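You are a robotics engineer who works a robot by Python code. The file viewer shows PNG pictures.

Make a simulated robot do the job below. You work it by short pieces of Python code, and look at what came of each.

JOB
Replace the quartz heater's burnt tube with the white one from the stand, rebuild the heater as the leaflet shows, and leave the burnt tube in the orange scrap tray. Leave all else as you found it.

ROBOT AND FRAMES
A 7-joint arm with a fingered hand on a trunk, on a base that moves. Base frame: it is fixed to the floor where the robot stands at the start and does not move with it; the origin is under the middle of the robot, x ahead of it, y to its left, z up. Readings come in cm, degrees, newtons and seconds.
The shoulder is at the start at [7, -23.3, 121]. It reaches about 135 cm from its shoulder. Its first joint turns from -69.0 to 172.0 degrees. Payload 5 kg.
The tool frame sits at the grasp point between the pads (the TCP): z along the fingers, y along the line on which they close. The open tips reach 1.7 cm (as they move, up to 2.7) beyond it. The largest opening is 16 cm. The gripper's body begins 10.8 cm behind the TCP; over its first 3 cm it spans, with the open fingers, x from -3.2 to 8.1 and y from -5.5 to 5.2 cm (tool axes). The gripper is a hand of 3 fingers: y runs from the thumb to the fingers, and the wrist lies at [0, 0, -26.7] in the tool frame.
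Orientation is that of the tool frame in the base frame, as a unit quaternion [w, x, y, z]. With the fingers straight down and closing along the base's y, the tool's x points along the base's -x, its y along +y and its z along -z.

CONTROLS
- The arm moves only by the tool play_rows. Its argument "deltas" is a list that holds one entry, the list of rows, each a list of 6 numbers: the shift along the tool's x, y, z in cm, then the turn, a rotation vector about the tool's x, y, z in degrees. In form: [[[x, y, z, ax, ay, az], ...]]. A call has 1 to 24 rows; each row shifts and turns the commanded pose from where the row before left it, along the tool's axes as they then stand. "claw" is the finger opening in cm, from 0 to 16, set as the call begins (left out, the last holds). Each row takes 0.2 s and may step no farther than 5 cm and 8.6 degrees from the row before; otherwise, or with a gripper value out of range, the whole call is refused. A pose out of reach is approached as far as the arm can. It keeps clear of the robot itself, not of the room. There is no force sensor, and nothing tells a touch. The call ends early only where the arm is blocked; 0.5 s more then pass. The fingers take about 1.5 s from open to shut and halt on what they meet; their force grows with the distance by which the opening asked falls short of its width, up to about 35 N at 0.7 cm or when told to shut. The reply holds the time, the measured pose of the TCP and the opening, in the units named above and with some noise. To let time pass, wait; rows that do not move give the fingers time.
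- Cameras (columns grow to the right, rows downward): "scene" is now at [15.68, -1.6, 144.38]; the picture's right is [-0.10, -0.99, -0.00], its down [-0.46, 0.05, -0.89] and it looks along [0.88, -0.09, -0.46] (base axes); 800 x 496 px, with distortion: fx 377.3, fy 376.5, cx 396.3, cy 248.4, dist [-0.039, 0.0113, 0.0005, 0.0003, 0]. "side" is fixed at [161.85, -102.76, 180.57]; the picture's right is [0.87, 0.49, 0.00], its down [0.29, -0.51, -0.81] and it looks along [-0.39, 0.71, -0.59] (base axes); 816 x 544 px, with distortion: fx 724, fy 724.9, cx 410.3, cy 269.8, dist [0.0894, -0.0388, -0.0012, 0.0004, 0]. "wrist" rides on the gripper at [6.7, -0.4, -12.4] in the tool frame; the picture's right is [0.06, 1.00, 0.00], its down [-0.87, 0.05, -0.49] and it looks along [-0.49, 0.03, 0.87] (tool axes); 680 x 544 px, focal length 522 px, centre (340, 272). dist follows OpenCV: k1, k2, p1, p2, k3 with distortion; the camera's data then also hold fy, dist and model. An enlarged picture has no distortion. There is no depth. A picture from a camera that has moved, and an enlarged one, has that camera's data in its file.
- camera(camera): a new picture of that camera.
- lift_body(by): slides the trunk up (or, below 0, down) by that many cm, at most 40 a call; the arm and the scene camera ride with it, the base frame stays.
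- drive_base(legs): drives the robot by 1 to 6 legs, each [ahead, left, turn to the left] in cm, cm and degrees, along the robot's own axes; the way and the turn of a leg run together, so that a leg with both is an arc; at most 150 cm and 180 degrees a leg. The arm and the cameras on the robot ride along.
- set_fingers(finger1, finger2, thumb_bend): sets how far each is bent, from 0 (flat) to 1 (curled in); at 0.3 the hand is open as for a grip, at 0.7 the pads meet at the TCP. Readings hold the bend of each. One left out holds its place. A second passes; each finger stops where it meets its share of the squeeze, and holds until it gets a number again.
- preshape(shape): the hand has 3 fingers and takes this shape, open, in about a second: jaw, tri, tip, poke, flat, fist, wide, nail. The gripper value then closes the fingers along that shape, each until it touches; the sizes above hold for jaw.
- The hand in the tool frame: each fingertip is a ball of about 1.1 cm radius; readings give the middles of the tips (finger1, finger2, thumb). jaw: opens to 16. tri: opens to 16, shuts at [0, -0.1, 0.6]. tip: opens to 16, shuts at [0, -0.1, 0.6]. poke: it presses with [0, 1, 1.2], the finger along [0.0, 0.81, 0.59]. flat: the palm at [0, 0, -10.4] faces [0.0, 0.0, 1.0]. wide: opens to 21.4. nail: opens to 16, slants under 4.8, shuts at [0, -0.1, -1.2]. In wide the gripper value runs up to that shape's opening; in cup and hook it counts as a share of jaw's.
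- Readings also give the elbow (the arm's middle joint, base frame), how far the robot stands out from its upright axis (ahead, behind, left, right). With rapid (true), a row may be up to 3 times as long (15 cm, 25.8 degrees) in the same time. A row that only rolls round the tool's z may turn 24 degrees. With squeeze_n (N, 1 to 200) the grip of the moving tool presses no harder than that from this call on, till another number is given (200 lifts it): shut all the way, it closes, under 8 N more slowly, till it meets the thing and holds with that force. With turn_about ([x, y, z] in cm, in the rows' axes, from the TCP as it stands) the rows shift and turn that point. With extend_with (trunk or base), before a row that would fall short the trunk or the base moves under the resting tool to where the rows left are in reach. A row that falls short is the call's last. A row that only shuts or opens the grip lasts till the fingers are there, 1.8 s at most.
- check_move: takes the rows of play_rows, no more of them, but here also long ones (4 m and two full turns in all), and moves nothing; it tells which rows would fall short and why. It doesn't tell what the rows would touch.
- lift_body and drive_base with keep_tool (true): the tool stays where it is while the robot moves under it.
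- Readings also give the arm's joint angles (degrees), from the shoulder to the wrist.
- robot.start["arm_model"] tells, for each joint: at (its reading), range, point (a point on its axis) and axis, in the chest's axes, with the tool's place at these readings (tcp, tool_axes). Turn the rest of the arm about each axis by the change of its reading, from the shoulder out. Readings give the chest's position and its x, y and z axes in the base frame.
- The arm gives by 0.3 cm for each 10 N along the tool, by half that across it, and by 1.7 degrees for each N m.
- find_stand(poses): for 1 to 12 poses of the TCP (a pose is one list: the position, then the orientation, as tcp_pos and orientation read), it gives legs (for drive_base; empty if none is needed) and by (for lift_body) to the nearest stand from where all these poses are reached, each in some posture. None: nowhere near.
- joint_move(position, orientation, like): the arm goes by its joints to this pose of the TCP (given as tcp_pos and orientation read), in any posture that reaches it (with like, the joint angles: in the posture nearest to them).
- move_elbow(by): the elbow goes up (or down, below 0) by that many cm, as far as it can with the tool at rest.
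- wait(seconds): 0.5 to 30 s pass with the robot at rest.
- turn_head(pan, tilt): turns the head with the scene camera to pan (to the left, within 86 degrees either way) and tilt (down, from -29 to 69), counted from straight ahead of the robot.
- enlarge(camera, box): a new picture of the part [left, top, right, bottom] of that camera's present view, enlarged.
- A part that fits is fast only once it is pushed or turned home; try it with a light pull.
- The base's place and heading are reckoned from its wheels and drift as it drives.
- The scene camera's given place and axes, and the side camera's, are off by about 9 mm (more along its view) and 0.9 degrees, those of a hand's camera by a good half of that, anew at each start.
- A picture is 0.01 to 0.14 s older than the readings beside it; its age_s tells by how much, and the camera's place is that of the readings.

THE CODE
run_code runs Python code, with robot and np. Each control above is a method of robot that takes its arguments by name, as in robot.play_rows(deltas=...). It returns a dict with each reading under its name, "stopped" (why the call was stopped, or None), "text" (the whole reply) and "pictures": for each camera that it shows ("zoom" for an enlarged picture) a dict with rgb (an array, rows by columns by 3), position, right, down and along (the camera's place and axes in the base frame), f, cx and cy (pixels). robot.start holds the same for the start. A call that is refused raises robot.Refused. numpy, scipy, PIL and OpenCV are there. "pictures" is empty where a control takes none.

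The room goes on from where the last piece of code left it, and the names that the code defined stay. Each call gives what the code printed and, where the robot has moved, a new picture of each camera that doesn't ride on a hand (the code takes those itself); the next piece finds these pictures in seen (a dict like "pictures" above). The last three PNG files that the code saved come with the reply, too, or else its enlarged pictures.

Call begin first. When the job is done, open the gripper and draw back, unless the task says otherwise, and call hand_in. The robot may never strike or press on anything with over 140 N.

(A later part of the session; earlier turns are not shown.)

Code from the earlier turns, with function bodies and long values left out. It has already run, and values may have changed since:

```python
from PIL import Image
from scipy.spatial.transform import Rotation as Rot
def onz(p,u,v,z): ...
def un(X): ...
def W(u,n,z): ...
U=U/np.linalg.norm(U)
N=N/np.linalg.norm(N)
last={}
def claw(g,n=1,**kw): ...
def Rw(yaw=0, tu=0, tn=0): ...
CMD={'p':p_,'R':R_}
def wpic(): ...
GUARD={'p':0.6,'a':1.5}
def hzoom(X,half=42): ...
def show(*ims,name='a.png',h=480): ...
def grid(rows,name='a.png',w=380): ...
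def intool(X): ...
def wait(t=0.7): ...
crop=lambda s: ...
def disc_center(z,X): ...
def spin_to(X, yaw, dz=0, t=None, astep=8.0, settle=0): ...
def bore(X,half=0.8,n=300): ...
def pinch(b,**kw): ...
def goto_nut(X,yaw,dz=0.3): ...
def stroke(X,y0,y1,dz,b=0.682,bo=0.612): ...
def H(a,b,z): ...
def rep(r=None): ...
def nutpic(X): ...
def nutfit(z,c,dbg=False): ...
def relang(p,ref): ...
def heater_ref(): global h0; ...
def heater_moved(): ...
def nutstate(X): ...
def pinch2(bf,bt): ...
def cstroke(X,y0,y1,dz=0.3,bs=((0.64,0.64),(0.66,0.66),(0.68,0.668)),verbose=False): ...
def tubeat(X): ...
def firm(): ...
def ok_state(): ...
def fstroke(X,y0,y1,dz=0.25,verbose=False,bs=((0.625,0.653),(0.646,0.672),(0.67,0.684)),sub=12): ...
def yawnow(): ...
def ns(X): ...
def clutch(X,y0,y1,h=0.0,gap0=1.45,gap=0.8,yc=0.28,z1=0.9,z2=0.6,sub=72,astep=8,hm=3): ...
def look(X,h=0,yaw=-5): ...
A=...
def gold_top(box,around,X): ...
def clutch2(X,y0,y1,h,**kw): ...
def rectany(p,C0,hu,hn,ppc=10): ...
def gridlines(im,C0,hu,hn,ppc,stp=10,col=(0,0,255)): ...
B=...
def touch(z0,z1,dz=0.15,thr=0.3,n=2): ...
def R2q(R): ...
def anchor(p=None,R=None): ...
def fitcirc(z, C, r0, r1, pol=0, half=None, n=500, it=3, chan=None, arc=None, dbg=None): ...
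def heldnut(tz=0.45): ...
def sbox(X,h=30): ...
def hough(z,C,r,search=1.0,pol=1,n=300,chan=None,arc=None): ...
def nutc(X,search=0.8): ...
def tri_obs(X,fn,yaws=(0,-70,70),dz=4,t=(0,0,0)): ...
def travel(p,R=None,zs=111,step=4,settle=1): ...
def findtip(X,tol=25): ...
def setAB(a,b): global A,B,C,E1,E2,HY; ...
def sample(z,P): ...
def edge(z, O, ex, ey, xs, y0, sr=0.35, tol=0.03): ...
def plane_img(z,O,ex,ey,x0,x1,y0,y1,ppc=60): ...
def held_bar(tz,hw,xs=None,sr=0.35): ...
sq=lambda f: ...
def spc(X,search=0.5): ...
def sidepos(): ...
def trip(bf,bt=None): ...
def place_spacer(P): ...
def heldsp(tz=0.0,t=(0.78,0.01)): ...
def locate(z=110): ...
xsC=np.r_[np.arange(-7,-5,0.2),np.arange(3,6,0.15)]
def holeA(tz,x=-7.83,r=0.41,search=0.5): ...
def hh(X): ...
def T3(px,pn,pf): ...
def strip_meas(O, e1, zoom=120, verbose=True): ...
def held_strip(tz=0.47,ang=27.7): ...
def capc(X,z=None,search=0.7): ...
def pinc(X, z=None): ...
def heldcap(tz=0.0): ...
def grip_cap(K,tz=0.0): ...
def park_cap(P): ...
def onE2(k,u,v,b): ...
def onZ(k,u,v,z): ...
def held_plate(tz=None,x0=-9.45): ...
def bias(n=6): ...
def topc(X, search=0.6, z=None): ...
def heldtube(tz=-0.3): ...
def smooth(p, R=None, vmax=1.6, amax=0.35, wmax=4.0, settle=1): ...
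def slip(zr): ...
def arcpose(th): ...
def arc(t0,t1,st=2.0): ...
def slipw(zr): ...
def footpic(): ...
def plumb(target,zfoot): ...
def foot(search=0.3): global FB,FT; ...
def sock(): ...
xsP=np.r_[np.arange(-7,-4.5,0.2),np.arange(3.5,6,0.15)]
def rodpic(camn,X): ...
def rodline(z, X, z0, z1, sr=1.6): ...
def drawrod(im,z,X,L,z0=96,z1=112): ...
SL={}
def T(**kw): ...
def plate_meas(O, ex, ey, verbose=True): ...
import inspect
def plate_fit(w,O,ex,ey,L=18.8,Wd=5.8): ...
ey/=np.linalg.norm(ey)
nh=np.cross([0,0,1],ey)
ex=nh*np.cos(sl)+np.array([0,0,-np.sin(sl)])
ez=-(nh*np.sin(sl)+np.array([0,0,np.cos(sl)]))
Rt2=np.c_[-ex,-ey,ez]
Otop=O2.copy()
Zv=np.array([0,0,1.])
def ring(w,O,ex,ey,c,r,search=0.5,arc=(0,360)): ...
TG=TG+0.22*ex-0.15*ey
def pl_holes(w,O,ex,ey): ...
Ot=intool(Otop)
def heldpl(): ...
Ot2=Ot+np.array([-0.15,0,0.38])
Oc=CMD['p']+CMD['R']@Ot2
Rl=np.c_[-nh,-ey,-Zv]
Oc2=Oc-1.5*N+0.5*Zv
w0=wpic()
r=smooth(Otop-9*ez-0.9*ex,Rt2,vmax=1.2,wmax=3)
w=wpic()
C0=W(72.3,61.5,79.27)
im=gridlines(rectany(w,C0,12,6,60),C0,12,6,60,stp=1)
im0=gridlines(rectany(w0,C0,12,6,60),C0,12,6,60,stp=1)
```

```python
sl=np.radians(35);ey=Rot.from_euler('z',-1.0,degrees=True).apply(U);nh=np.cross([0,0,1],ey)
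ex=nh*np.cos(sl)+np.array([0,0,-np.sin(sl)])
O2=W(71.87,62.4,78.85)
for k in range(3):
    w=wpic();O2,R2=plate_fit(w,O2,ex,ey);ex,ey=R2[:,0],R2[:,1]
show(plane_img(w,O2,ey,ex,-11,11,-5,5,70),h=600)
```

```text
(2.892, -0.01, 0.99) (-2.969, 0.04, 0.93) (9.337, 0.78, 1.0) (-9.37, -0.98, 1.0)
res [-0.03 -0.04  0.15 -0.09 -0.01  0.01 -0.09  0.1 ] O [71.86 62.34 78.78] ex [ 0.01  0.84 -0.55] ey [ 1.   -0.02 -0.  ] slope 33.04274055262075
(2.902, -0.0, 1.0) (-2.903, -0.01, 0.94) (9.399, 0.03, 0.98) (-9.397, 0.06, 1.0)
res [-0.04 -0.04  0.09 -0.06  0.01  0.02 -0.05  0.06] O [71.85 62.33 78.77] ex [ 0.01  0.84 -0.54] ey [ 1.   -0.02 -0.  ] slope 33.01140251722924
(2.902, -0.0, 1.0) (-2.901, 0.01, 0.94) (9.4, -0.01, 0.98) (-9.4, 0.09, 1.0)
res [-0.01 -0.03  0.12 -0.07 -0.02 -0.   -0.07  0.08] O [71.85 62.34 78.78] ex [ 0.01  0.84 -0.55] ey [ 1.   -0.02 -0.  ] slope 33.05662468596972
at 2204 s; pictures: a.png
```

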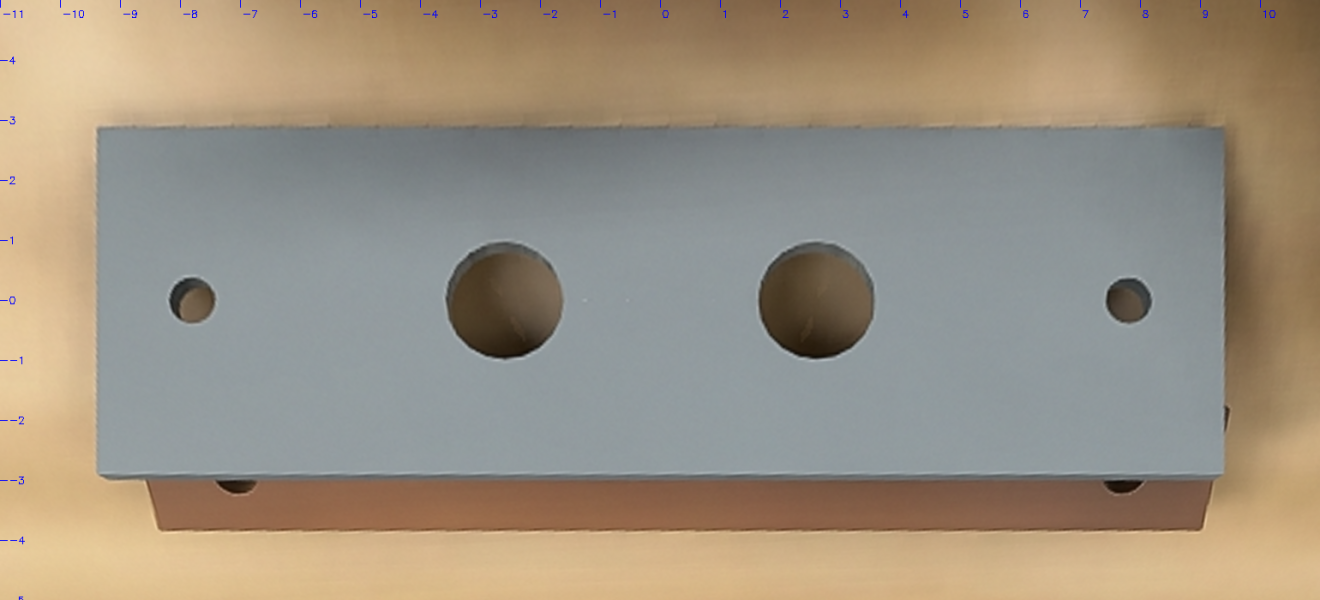

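```python
sl=np.radians(33);ey=R2[:,1].copy();ey[2]=0;ey/=np.linalg.norm(ey);nh=np.cross([0,0,1],ey)
ex=nh*np.cos(sl)+np.array([0,0,-np.sin(sl)]);ez=-(nh*np.sin(sl)+np.array([0,0,np.cos(sl)]))
Otop=O2.copy();Otop[2]=78.75;Pm=Otop+0.2*ez
R_=np.c_[-ex,-ey,ez]
# tilt 2 deg less than the slope, thumb side 0.7 deg deeper
Rt3=Rot.from_rotvec(np.radians(2.0)*ey).as_matrix()@Rot.from_rotvec(np.radians(0.7)*ex).as_matrix()@R_
TG=Pm-0.8*ex+0.55*ez-0.08*ey
for nm,t in (('f1',[1.5,10.2,-0.1]),('f2',[-1.5,10.2,-0.1]),('th',[0,-10.4,-0.3])):
    X=TG+Rt3@np.array(t);print(nm,un(X),'in plate',np.round([(X-Pm)@ex,(X-Pm)@ey,(X-Pm)@ez],2))
r=smooth(TG+6*Zv,Rt3,vmax=1.2);anchor()
for dz in (3,2,1.2,0.6,0.3,0.0):
    r=smooth(TG+dz*Zv,vmax=0.5,settle=2);rep(r)
w=wpic();pl_holes(w,Otop,ex,ey)
grid([[hzoom(W(83,62,79),24),hzoom(W(62,62,79),24)],[sbox(W(82,62,79),24),wpic()]],w=700)
```

```text
f1 [61.53 60.26 79.52] in plate [ -2.31 -10.28   0.38]
f2 [61.58 62.84 77.98] in plate [  0.69 -10.28   0.27]
th [82.15 61.17 78.7 ] in plate [-0.81 10.32  0.38]
anchor [ 0.05  0.04 -0.04] [ 0.18  0.24 -0.09] [81.3, -7.6, -113.3, 81.2, -66.1, 25.4, 90.0]
2210.8 z 81.56 [0.15, 0.15, 0.0] 19.84 [[1.48, 11.02, -0.7], [-1.5, 11.01, -0.78], [-0.03, -11.19, -0.79]] [-0.02  0.15 -0.01] [ 0.14  0.14 -0.07]
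2212.1 z 80.56 [0.15, 0.15, 0.0] 19.84 [[1.48, 11.02, -0.7], [-1.5, 11.01, -0.78], [-0.03, -11.19, -0.79]] [ 0.02 -0.01 -0.08] [ 0.04  0.19 -0.08]
2213.4 z 79.76 [0.15, 0.15, 0.0] 19.84 [[1.48, 11.02, -0.7], [-1.5, 11.01, -0.78], [-0.03, -11.19, -0.79]] [-0.1  -0.04 -0.11] [ 0.04  0.19 -0.08]
2214.5 z 79.16 [0.15, 0.15, 0.0] 19.84 [[1.48, 11.02, -0.7], [-1.5, 11.01, -0.78], [-0.03, -11.19, -0.79]] [0.09 0.09 0.  ] [ 0.04  0.19 -0.08]
2215.6 z 78.86 [0.15, 0.15, 0.0] 19.84 [[1.48, 11.02, -0.7], [-1.5, 11.01, -0.78], [-0.03, -11.19, -0.79]] [-0.06  0.07  0.05] [ 0.04  0.19 -0.08]
2216.7 z 78.56 [0.15, 0.15, 0.0] 19.84 [[1.48, 11.02, -0.7], [-1.5, 11.01, -0.78], [-0.03, -11.19, -0.79]] [-0.08 -0.   -0.03] [ 0.04  0.19 -0.08]
[[-0.07, -7.59], [-0.05, -2.42], [-0.05, 2.78], [-0.03, 8.02]]
at 2217 s; pictures: scene, side, a.png
```

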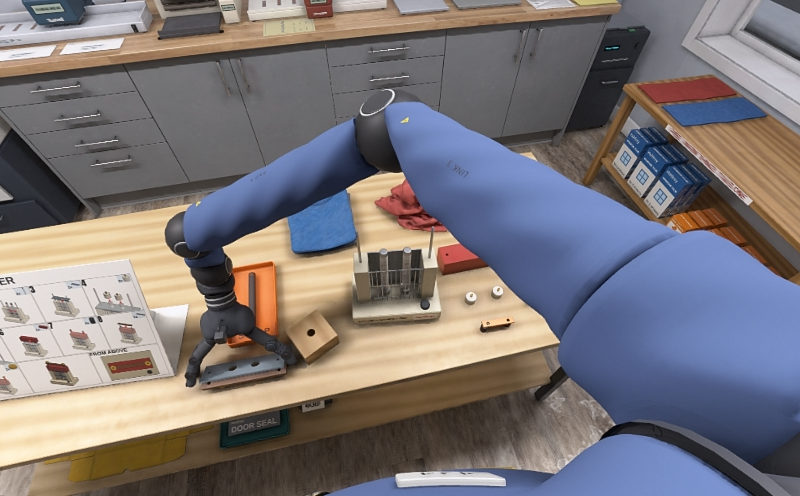

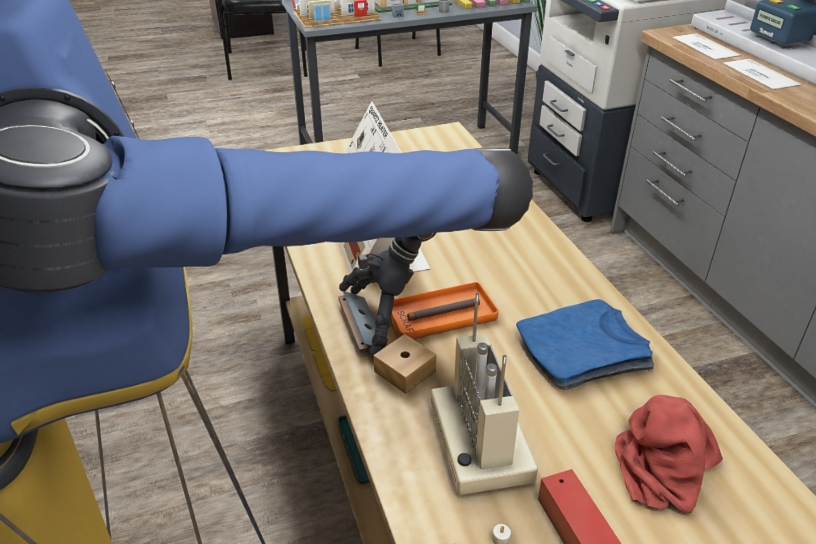

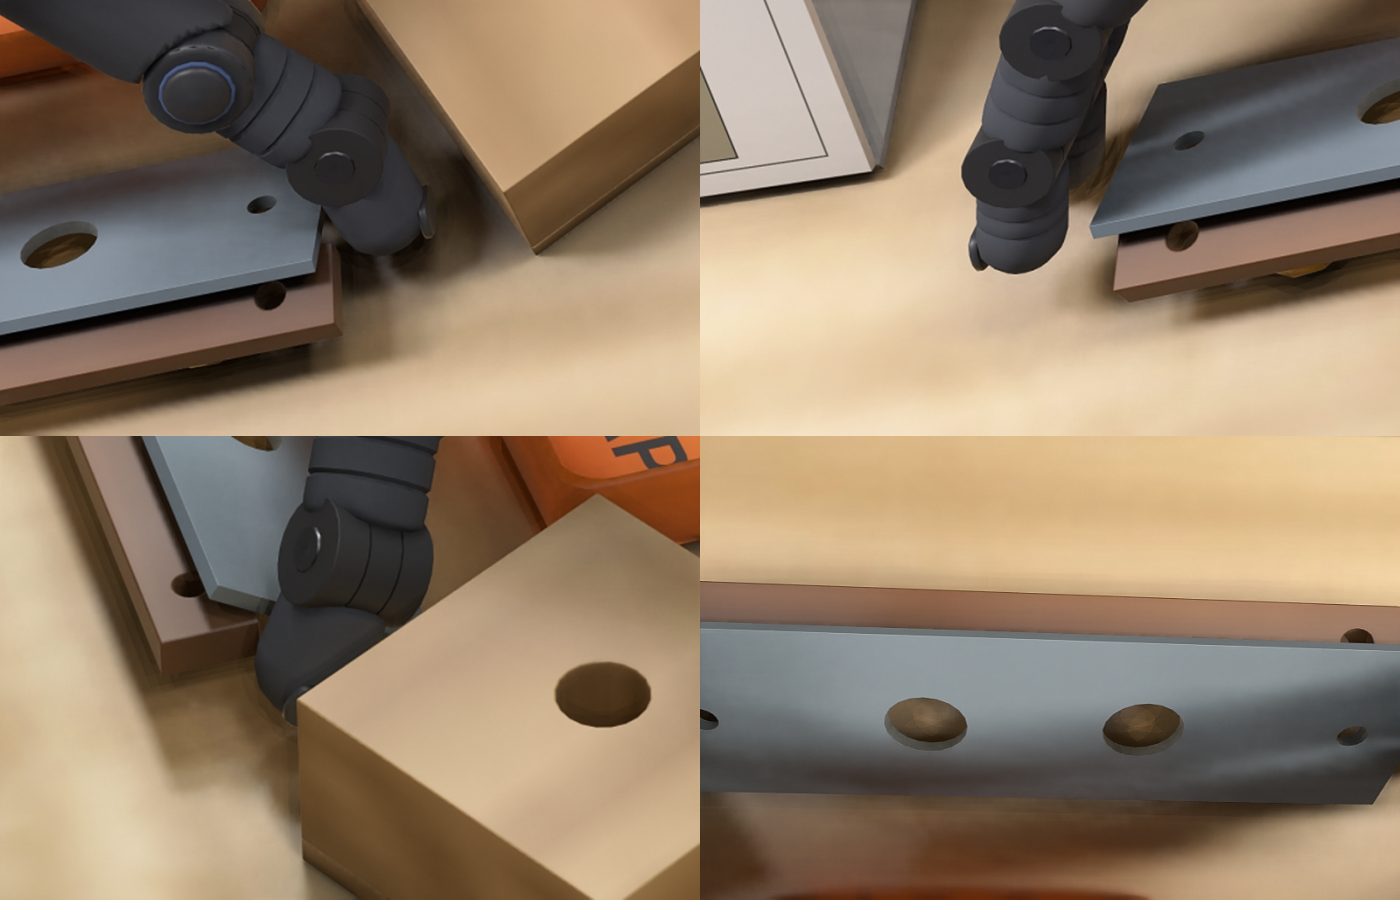

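```python
TG=TG+0.2*ey
r=smooth(TG,vmax=0.3,settle=2);rep(r)
Ot=intool(Otop);Rp=CMD['R'].T@np.c_[ex,ey,ez]
def heldpl():
    R=CMD['R']@Rp;O=CMD['p']+CMD['R']@Ot;w=wpic();o=pl_holes(w,O,R[:,0],R[:,1])
    xs=np.arange(-7,7.01,0.2);print('  span %.2f %.2f'%(o[3,1]-o[0,1],o[2,1]-o[1,1]),edge(w,O,R[:,1],R[:,0],xs,2.8,0.5),edge(w,O,R[:,1],R[:,0],xs,-2.9,0.25));return w
heldpl()
for gq in (19.3,18.8,18.3,17.95):
    r=claw(gq,3);rep(r);heldpl()
r=smooth(TG+0.9*Zv,vmax=0.3,settle=1);rep(r);w=heldpl()
grid([[hzoom(W(83,62,79),24),hzoom(W(62,62,79),24)],[sbox(W(82,62,79),24),wpic()]],w=700)
```

```text
2217.6 z 78.56 [0.15, 0.15, 0.0] 19.84 [[1.48, 11.02, -0.7], [-1.5, 11.01, -0.78], [-0.03, -11.19, -0.79]] [-0.09  0.06  0.04] [ 0.04  0.19 -0.08]
[[-0.11, -7.6], [-0.09, -2.42], [-0.09, 2.79], [-0.07, 8.03]]
  span 15.63 5.22 (2.808, 0.26, 0.92) (-2.988, 0.07, 1.0)
2218.9 z 78.56 [0.2, 0.2, 0.1] 19.24 [[1.51, 10.44, -0.27], [-1.5, 10.43, -0.25], [-0.07, -10.41, -0.45]] [-0.08  0.14  0.09] [ 0.04  0.19 -0.08]
[[-0.05, -7.6], [-0.09, -2.45], [-0.13, 2.72], [-0.17, 7.89]]
  span 15.49 5.17 (2.864, -0.37, 0.94) (-3.025, -0.43, 1.0)
2219.9 z 78.56 [0.21, 0.21, 0.09] 19.22 [[1.59, 10.33, -0.33], [-1.52, 10.22, -0.23], [0.03, -10.38, -0.4]] [-0.06  0.16  0.13] [ 0.13  0.39 -0.13]
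[[-0.14, -7.55], [-0.16, -2.44], [-0.19, 2.68], [-0.22, 7.81]]
  span 15.36 5.12 (2.76, -0.26, 0.99) (-3.069, -0.38, 1.0)
2220.9 z 78.56 [0.21, 0.21, 0.07] 19.05 [[1.59, 10.33, -0.33], [-1.52, 10.22, -0.23], [-0.04, -10.27, -0.36]] [-0.05  0.12  0.06] [ 0.04  0.19 -0.08]
[[-0.15, -7.55], [-0.18, -2.45], [-0.23, 2.64], [-0.28, 7.74]]
  span 15.29 5.10 (2.714, -0.4, 0.94) (-3.092, -0.39, 1.0)
2221.6 z 78.56 [0.21, 0.21, 0.06] 19.0 [[1.59, 10.33, -0.33], [-1.52, 10.22, -0.23], [-0.04, -10.27, -0.36]] [-0.05  0.12  0.06] [ 0.04  0.19 -0.08]
[[-0.15, -7.55], [-0.19, -2.45], [-0.23, 2.65], [-0.28, 7.74]]
  span 15.29 5.10 (2.713, -0.4, 0.94) (-3.093, -0.4, 1.0)
2223.0 z 79.46 [0.21, 0.21, 0.06] 19.0 [[1.47, 10.26, -0.19], [-1.52, 10.22, -0.23], [-0.04, -10.27, -0.36]] [-0.09 -0.08  0.09] [ 0.04  0.19 -0.08]
[[-0.21, -7.5], [-0.22, -2.45], [-0.27, 2.63], [-0.32, 7.69]]
  span 15.18 5.08 (2.602, -0.37, 0.85) (-3.096, -0.36, 1.0)
at 2223 s; pictures: scene, side, a.png
```

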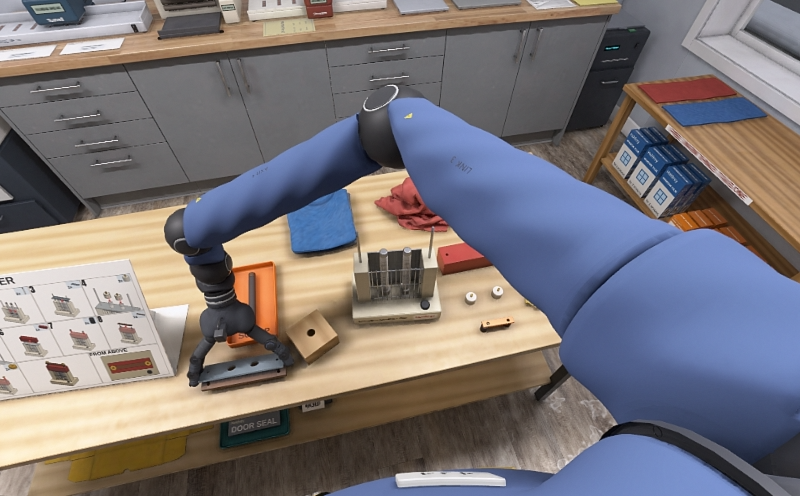

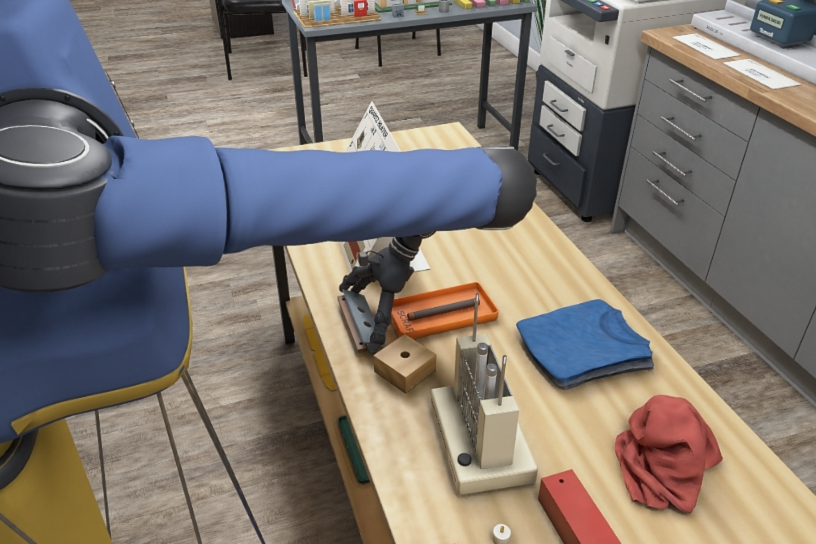

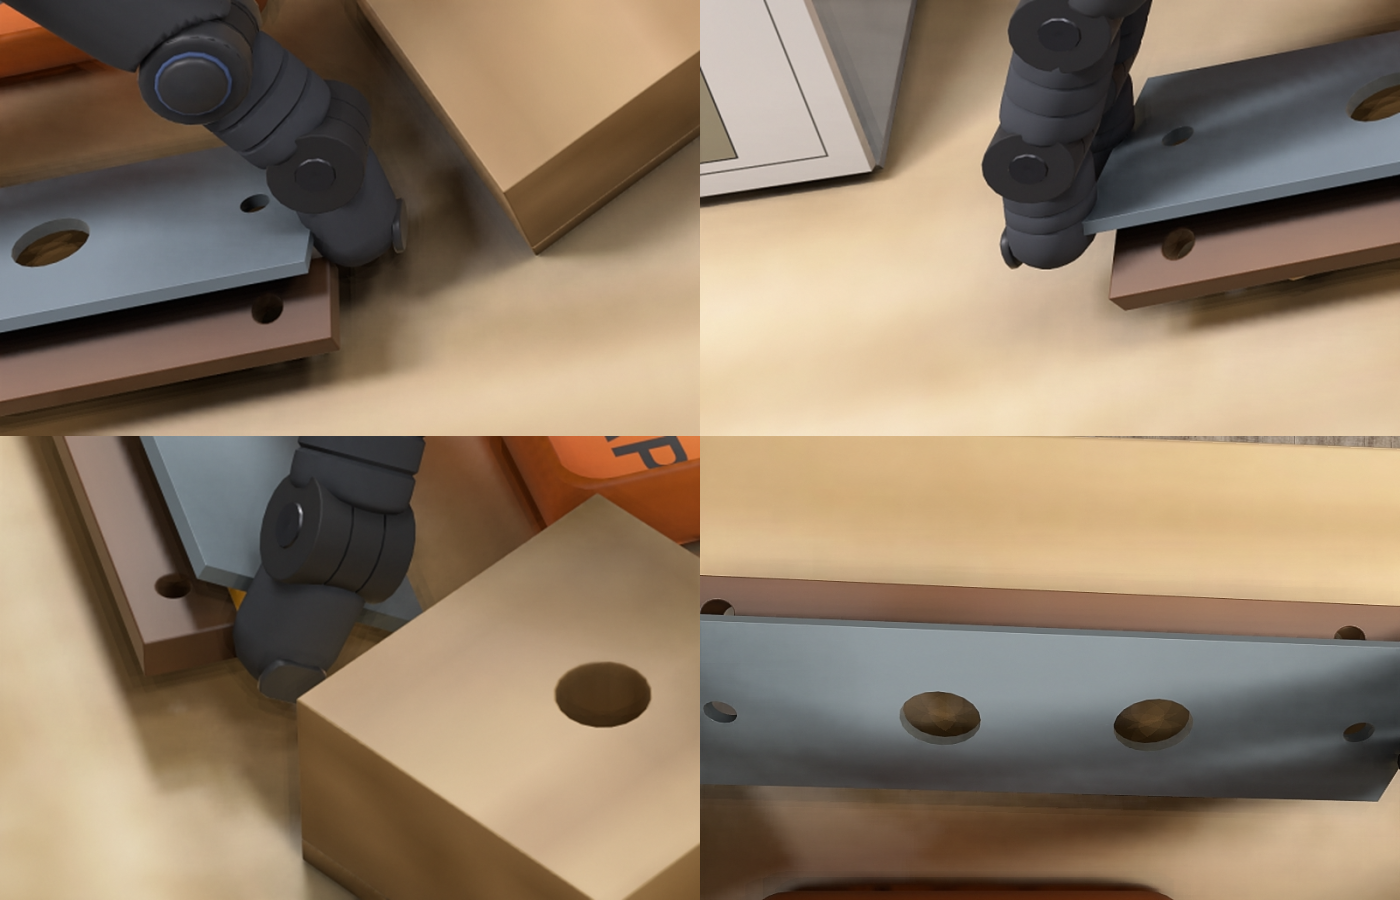

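```python
w=wpic();xs=np.arange(-7,7.01,0.2)
e=edge(w,W(72,59.3,79.27),U,N,xs,-1.1,0.4);print('handle near edge',e)
Ot=Ot+Rp@np.array([-0.08,0.1,0.33])
nH=59.3+e[0]+1.1
Rl=np.c_[nh,ey,-Zv]@Rp.T
Oc=W(72.0,nH+0.45,79.67+0.9)
# first half: rise a little more so the plate clears the handle's edge
r=smooth(CMD['p']+0.4*Zv,vmax=0.5,settle=0)
r=smooth(Oc-Rl@Ot,Rl,vmax=0.6,wmax=3.5,settle=1);rep(r);w=heldpl()
print('handle near edge',edge(w,W(72,59.3,79.27),U,N,xs,-1.1,0.4))
grid([[hzoom(W(80,60,80),28),hzoom(W(64,60,80),28)],[sbox(W(80,60,80),24),wpic()]],w=700)
```

```text
handle near edge (-1.104, -1.52, 1.0)
2227.2 z 80.15 [0.21, 0.21, 0.07] 18.85 [[1.47, 10.26, -0.19], [-1.51, 10.19, -0.07], [-0.04, -10.27, -0.36]] [ 0.02  0.   -0.01] [ 0.02 -0.07 -0.04]
[[0.02, -7.74], [-0.03, -2.58], [-0.03, 2.59], [-0.03, 7.8]]
  span 15.54 5.18 (2.791, -0.06, 1.0) (-2.845, -0.31, 0.54)
handle near edge (-1.312, -1.14, 0.17)
at 2227 s; pictures: scene, side, a.png
```

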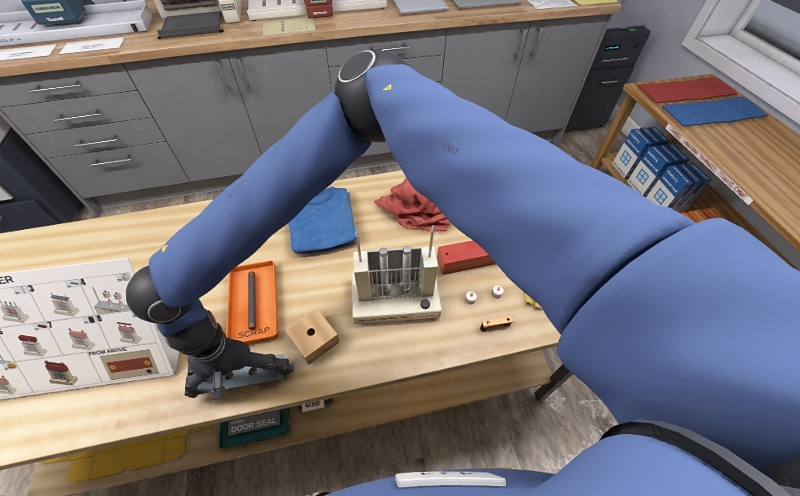

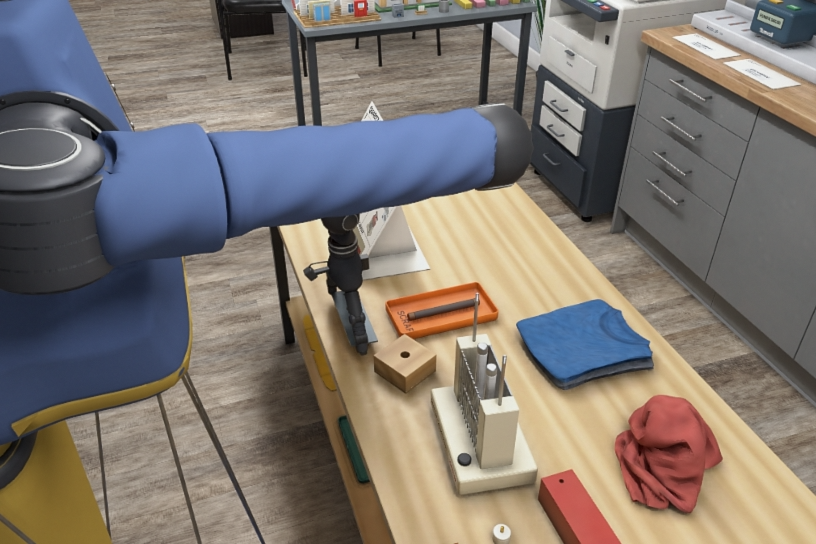

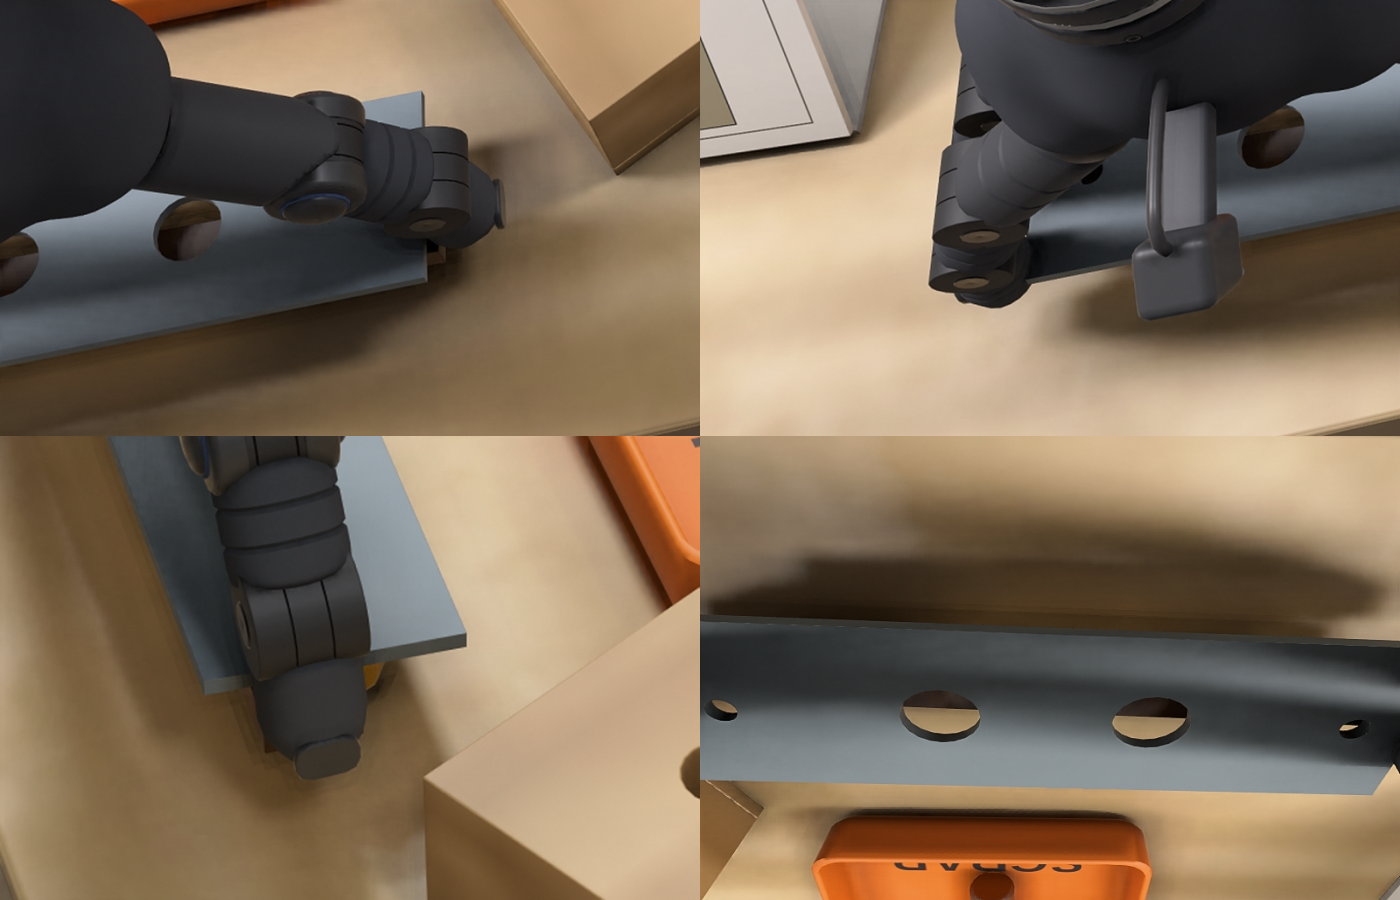

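```python
w=wpic();s=680/700;s2=544/464
pts=[un(onz(w,(u-700)*s,(v-436)*s2,79.27)) for u,v in ((940,707.5),(1150,716.5))];print(pts)
nf=(pts[0][1]+pts[1][1])/2
assert abs(nf-60.4)<0.3
P0=CMD['p'].copy()
for d in (0.5,0.7,0.87):
    r=smooth(P0-d*Zv,vmax=0.4,settle=1);rep(r);w=heldpl()
for gq in (18.8,19.3,20.2):
    r=claw(gq,3);rep(r);w=heldpl()
grid([[hzoom(W(80,60,80),28),hzoom(W(64,60,80),28)],[sbox(W(80,60,80),24),wpic()]],w=700)
```

```text
[array([74.84, 60.33, 79.27]), array([69.12, 60.55, 79.27])]
2228.0 z 79.65 [0.21, 0.21, 0.07] 18.85 [[1.47, 10.26, -0.19], [-1.51, 10.19, -0.07], [-0.04, -10.27, -0.36]] [-0.04  0.1  -0.07] [ 0.02 -0.07 -0.04]
[[0.0, -7.7], [-0.04, -2.56], [-0.04, 2.59], [-0.03, 7.8]]
  span 15.50 5.15 (2.763, 0.02, 1.0) (-3.049, -0.25, 0.54)
2228.7 z 79.45 [0.21, 0.21, 0.07] 18.85 [[1.47, 10.26, -0.19], [-1.51, 10.19, -0.07], [-0.04, -10.27, -0.36]] [-0.05  0.13  0.03] [ 0.02 -0.07 -0.04]
[[0.01, -7.71], [-0.03, -2.57], [-0.03, 2.59], [-0.03, 7.81]]
  span 15.51 5.16 (2.789, -0.04, 1.0) (-3.05, -0.26, 0.54)
2229.4 z 79.28 [0.21, 0.21, 0.07] 18.77 [[1.47, 10.26, -0.19], [-1.51, 10.19, -0.07], [-0.04, -10.27, -0.36]] [0.04 0.09 0.08] [ 0.11  0.13 -0.04]
[[0.03, -7.71], [0.01, -2.57], [0.0, 2.6], [-0.01, 7.81]]
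  span 15.53 5.18 (2.894, 0.02, 1.0) (-3.067, -0.26, 0.59)
2230.5 z 79.28 [0.22, 0.22, 0.08] 18.99 [[1.51, 10.18, -0.14], [-1.51, 10.19, -0.07], [-0.07, -10.52, -0.47]] [-0.    0.08  0.09] [ 0.11  0.13 -0.04]
[[0.02, -7.6], [0.03, -2.47], [0.03, 2.72], [0.04, 7.98]]
  span 15.58 5.19 (2.944, 0.31, 1.0) (-3.061, -0.11, 0.63)
2231.8 z 79.28 [0.2, 0.2, 0.05] 19.18 [[1.49, 10.35, -0.21], [-1.46, 10.43, -0.26], [0.05, -10.65, -0.51]] [-0.03  0.12 -0.01] [ 0.12 -0.12 -0.05]
[[0.1, -7.68], [0.06, -2.47], [0.01, 2.73], [-0.03, 7.93]]
  span 15.61 5.20 (2.934, -0.45, 1.0) (-3.055, -0.45, 0.62)
2232.8 z 79.28 [0.14, 0.14, 0.0] 20.25 [[1.46, 11.12, -0.76], [-1.46, 11.1, -0.8], [-0.01, -11.34, -0.94]] [-0.02  0.13 -0.02] [ 0.12 -0.12 -0.05]
[[0.12, -7.71], [0.07, -2.49], [0.02, 2.73], [-0.03, 7.93]]
  span 15.64 5.22 (2.946, -0.58, 1.0) (-3.046, -0.48, 0.58)
at 2233 s; pictures: scene, side, a.png
```

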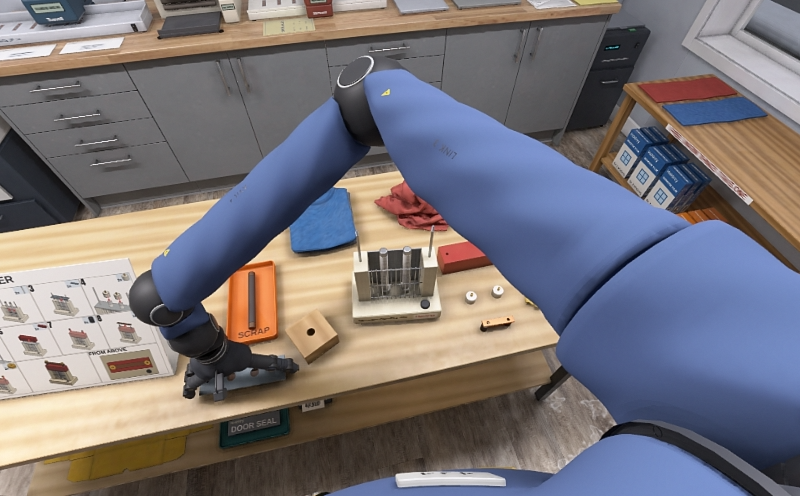

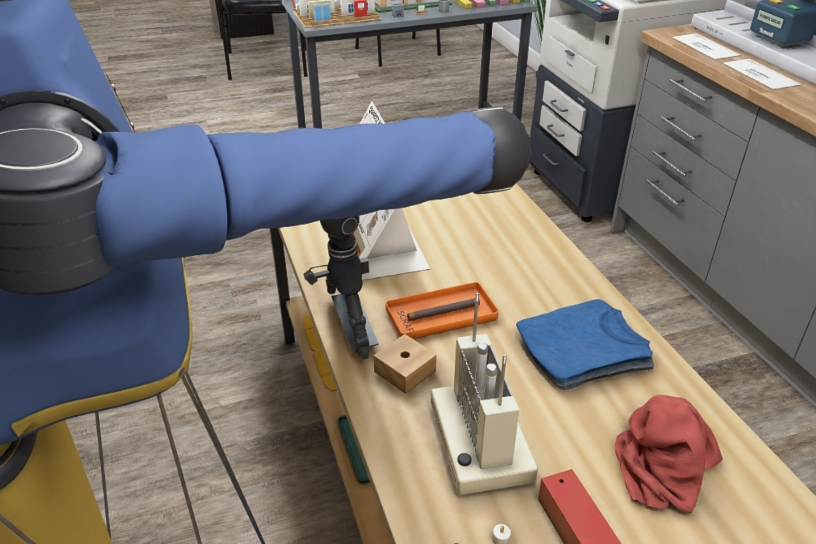

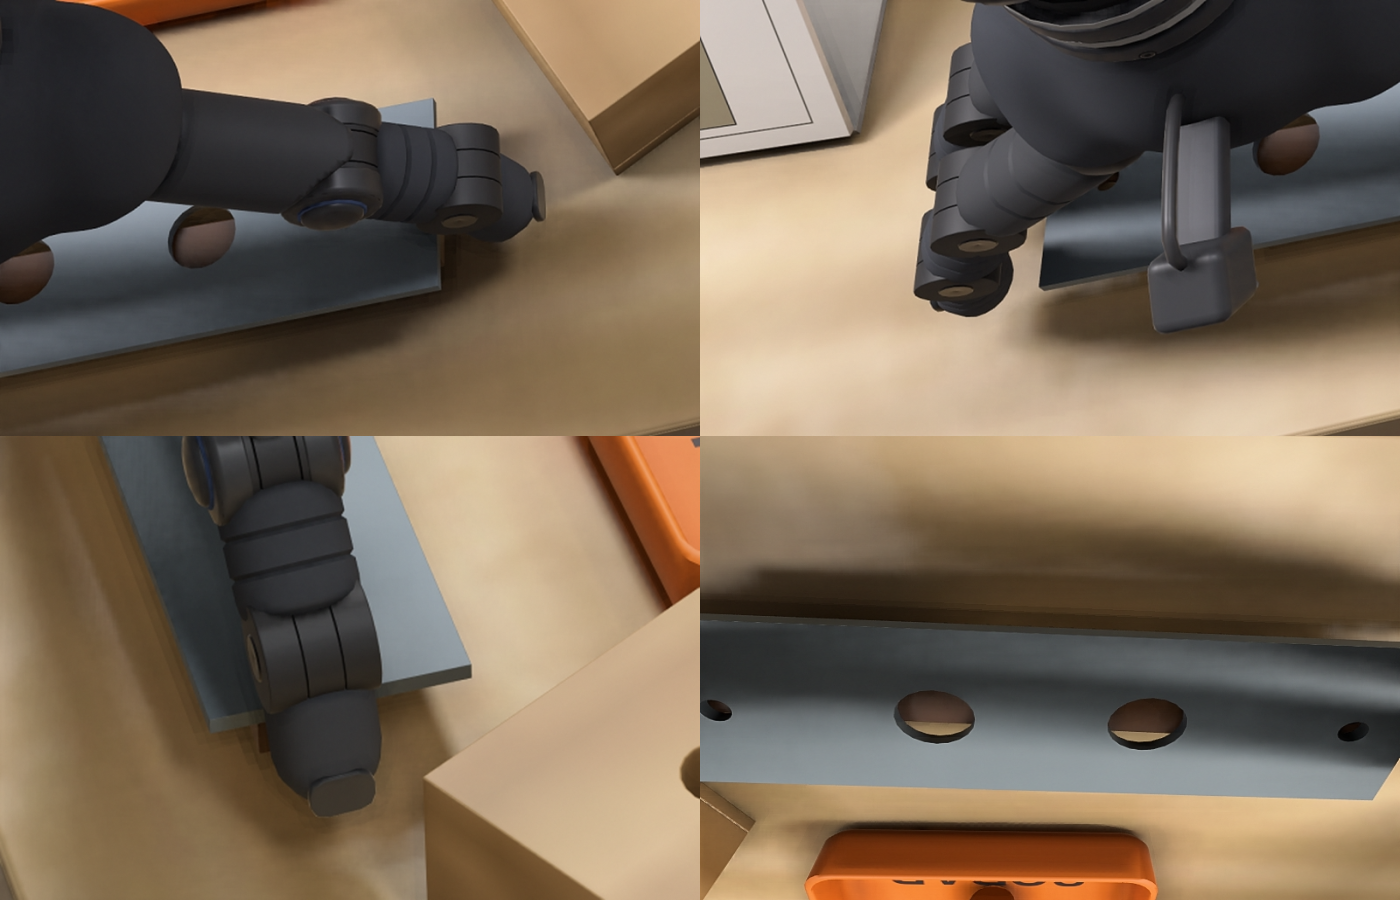

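```python
GUARD['p']=2.2;GUARD['a']=2.2
r=smooth(CMD['p']+10*Zv,vmax=1.5)
r=robot.preshape(shape='jaw');last['r']=r
claw(8,6)
r=smooth(W(72,59.8,88),Rw(-1.3),vmax=1.5,wmax=7);anchor()
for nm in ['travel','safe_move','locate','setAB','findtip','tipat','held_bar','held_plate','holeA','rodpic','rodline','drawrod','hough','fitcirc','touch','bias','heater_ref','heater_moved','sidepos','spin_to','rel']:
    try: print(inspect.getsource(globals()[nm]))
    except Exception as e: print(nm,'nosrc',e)
print(xsC,xsP,SL)
w=wpic();O2,R2=plate_fit(w,W(72.1,59.8,79.67),Rot.from_euler('z',-1.3,degrees=True).apply(N),Rot.from_euler('z',-1.3,degrees=True).apply(U))
show(w,sbox(W(74,60,79),50))
```

```text
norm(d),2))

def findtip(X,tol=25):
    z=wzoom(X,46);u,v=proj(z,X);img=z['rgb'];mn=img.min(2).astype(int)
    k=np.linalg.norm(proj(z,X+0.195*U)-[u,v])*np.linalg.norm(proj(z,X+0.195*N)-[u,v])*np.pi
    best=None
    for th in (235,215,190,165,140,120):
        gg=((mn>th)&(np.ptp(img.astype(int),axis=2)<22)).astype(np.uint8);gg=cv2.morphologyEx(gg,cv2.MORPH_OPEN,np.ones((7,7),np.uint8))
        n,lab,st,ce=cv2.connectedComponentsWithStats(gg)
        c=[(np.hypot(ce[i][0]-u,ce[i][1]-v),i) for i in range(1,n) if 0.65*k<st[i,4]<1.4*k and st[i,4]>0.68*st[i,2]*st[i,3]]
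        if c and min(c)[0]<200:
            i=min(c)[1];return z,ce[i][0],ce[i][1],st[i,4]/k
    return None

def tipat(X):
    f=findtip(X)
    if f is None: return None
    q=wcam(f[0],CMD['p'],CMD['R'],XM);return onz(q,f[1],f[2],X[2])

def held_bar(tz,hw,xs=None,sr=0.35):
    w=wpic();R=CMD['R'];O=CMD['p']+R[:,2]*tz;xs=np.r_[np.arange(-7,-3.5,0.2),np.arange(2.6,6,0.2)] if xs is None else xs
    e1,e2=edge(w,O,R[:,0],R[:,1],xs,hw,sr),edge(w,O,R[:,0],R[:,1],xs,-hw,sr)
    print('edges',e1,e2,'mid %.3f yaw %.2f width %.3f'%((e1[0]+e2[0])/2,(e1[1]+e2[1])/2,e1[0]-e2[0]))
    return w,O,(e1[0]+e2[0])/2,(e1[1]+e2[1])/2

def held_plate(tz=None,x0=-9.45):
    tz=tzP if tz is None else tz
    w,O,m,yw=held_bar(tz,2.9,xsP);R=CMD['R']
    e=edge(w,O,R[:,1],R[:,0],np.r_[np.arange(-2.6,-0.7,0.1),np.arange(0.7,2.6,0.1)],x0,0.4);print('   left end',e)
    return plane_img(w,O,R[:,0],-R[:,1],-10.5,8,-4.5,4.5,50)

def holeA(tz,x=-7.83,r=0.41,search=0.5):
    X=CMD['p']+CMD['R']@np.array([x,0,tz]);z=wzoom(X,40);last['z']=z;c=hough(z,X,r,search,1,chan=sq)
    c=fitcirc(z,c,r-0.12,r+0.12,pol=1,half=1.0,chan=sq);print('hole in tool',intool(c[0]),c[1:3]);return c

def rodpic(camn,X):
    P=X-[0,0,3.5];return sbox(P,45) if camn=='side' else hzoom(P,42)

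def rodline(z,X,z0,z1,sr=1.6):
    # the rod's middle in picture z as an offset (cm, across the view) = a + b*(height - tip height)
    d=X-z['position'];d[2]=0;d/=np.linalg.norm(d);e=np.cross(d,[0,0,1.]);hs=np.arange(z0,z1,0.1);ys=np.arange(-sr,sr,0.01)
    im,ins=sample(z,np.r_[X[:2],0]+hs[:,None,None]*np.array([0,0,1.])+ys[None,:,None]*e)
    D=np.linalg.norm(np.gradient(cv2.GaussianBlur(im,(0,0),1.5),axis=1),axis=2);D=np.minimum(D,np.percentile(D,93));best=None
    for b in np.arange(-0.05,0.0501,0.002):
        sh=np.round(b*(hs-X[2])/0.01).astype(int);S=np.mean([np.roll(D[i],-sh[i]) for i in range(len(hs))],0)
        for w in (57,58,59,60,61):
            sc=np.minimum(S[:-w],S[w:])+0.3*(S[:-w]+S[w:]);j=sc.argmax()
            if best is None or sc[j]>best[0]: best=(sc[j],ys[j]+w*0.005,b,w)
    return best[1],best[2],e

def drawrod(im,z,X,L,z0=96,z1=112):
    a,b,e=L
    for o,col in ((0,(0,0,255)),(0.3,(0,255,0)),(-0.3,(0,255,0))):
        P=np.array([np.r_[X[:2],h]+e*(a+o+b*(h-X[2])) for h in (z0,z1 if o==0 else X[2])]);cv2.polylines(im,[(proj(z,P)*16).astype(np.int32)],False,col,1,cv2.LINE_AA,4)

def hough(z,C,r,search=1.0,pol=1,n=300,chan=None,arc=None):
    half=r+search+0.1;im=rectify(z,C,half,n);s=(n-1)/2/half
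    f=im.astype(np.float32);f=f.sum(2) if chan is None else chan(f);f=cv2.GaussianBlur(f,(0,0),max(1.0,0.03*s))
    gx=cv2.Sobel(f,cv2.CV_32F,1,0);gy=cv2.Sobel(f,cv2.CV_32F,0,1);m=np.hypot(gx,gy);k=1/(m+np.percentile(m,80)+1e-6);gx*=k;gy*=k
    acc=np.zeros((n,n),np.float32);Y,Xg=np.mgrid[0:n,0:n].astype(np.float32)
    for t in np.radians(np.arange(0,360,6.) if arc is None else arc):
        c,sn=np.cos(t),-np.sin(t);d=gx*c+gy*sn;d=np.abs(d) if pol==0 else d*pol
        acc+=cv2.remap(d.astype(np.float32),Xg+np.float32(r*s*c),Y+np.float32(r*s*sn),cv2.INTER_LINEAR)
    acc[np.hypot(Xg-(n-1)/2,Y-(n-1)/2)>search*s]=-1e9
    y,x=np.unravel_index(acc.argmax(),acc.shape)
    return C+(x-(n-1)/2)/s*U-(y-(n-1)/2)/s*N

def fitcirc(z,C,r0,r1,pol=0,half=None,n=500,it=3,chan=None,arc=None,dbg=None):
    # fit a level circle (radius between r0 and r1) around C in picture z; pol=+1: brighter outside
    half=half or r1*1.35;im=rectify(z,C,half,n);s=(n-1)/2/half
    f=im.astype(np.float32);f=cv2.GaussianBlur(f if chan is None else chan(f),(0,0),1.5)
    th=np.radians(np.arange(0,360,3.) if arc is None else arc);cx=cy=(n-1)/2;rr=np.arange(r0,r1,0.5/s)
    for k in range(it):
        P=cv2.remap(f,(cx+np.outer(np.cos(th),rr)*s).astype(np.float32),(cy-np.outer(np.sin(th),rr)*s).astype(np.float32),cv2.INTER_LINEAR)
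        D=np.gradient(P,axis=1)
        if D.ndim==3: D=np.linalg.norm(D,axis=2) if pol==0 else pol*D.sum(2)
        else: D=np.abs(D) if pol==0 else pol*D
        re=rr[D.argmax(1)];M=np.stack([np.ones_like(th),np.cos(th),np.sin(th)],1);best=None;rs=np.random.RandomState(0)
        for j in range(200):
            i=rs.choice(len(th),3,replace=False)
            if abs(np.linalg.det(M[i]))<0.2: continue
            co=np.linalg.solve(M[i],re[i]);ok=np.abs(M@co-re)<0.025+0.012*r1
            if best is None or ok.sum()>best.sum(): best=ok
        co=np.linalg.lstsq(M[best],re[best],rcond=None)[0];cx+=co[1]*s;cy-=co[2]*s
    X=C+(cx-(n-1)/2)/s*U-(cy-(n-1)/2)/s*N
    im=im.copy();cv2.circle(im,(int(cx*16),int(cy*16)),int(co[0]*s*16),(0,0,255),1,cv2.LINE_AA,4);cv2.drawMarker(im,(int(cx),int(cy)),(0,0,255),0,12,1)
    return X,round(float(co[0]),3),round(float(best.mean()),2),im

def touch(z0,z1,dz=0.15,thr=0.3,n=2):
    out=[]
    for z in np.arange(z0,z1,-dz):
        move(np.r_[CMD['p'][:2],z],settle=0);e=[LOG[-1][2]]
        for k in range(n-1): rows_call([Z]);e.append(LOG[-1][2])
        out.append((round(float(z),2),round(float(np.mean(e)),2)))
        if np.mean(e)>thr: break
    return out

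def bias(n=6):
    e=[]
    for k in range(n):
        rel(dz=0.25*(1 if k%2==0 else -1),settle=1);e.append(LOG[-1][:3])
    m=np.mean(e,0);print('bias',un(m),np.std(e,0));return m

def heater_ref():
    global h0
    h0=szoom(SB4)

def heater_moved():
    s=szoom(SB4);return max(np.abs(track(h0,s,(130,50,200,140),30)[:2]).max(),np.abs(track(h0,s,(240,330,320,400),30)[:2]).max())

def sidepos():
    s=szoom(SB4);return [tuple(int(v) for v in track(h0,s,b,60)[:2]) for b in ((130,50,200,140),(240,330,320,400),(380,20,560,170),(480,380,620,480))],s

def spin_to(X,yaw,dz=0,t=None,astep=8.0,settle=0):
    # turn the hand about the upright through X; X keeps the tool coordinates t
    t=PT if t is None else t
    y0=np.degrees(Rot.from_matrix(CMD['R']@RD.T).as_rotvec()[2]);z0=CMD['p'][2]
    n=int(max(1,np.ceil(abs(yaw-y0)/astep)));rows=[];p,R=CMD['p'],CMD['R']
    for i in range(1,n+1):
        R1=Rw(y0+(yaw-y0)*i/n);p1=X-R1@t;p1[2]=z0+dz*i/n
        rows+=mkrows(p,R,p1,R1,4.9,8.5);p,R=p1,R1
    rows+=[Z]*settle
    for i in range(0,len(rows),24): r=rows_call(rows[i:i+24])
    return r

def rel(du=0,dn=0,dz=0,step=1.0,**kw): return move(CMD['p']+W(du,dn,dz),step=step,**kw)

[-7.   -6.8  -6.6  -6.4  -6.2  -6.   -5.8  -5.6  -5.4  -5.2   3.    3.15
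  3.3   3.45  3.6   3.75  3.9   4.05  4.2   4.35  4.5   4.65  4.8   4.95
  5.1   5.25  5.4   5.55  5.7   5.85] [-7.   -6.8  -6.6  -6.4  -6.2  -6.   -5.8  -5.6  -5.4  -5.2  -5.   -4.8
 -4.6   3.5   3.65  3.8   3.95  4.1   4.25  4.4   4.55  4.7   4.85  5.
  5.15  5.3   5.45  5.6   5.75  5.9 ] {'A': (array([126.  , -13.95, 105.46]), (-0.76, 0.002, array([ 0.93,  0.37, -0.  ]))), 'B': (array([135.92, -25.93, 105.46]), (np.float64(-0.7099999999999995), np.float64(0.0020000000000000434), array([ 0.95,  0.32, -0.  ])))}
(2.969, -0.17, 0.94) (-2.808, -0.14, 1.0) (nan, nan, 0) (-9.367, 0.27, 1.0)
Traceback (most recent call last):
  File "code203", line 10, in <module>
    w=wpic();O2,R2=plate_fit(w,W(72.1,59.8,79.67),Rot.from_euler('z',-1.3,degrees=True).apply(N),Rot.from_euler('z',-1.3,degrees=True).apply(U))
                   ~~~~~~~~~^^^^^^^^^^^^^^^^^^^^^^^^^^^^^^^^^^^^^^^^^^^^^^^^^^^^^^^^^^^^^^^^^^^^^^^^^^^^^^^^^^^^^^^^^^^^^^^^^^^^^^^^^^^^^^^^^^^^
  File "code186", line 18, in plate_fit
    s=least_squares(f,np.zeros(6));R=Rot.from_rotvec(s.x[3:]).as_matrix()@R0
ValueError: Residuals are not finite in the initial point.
at 2246 s; pictures: scene, side
```

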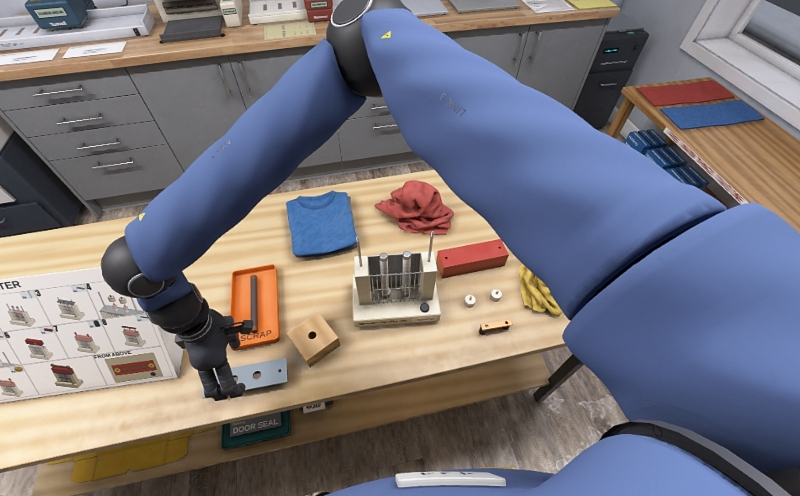

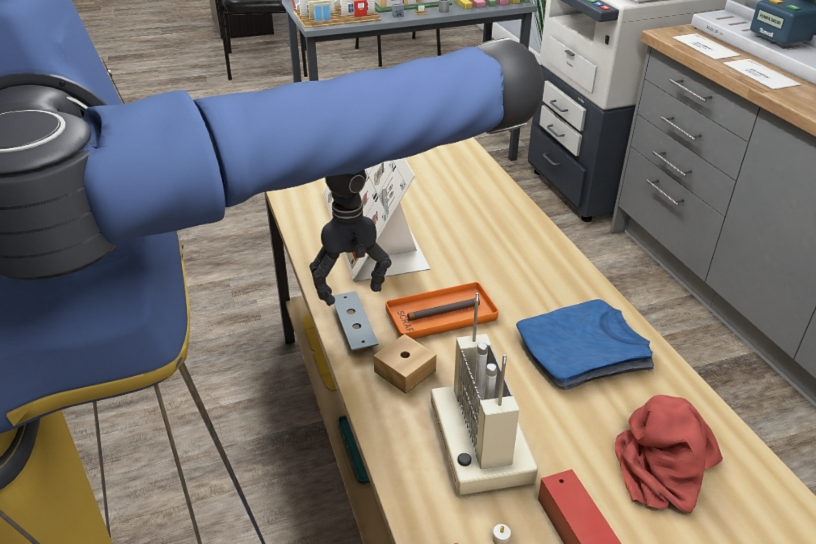

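```python
print(un(A),un(B),HY)
travel(H(4.3,0,110),Rw(HY),zs=110);anchor()
print(locate())
print(un(A),un(B),HY)
show(wpic(),sbox(H(0,0,98),70))
```

```text
[102.71  74.31 105.46] [118.1   72.1  105.46] -8.173039459620526
anchor [ 0.03 -0.06 -0.04] [-0.    0.    0.07] [110.3, 37.4, -113.3, 124.7, -72.5, 7.0, 2.3]
A [102.6   74.37 105.46] B [118.06  72.13 105.46] yaw -8.25 len 15.62
None
[102.6   74.37 105.46] [118.06  72.13 105.46] -8.250121545494931
at 2257 s; pictures: scene, side, a.png
```

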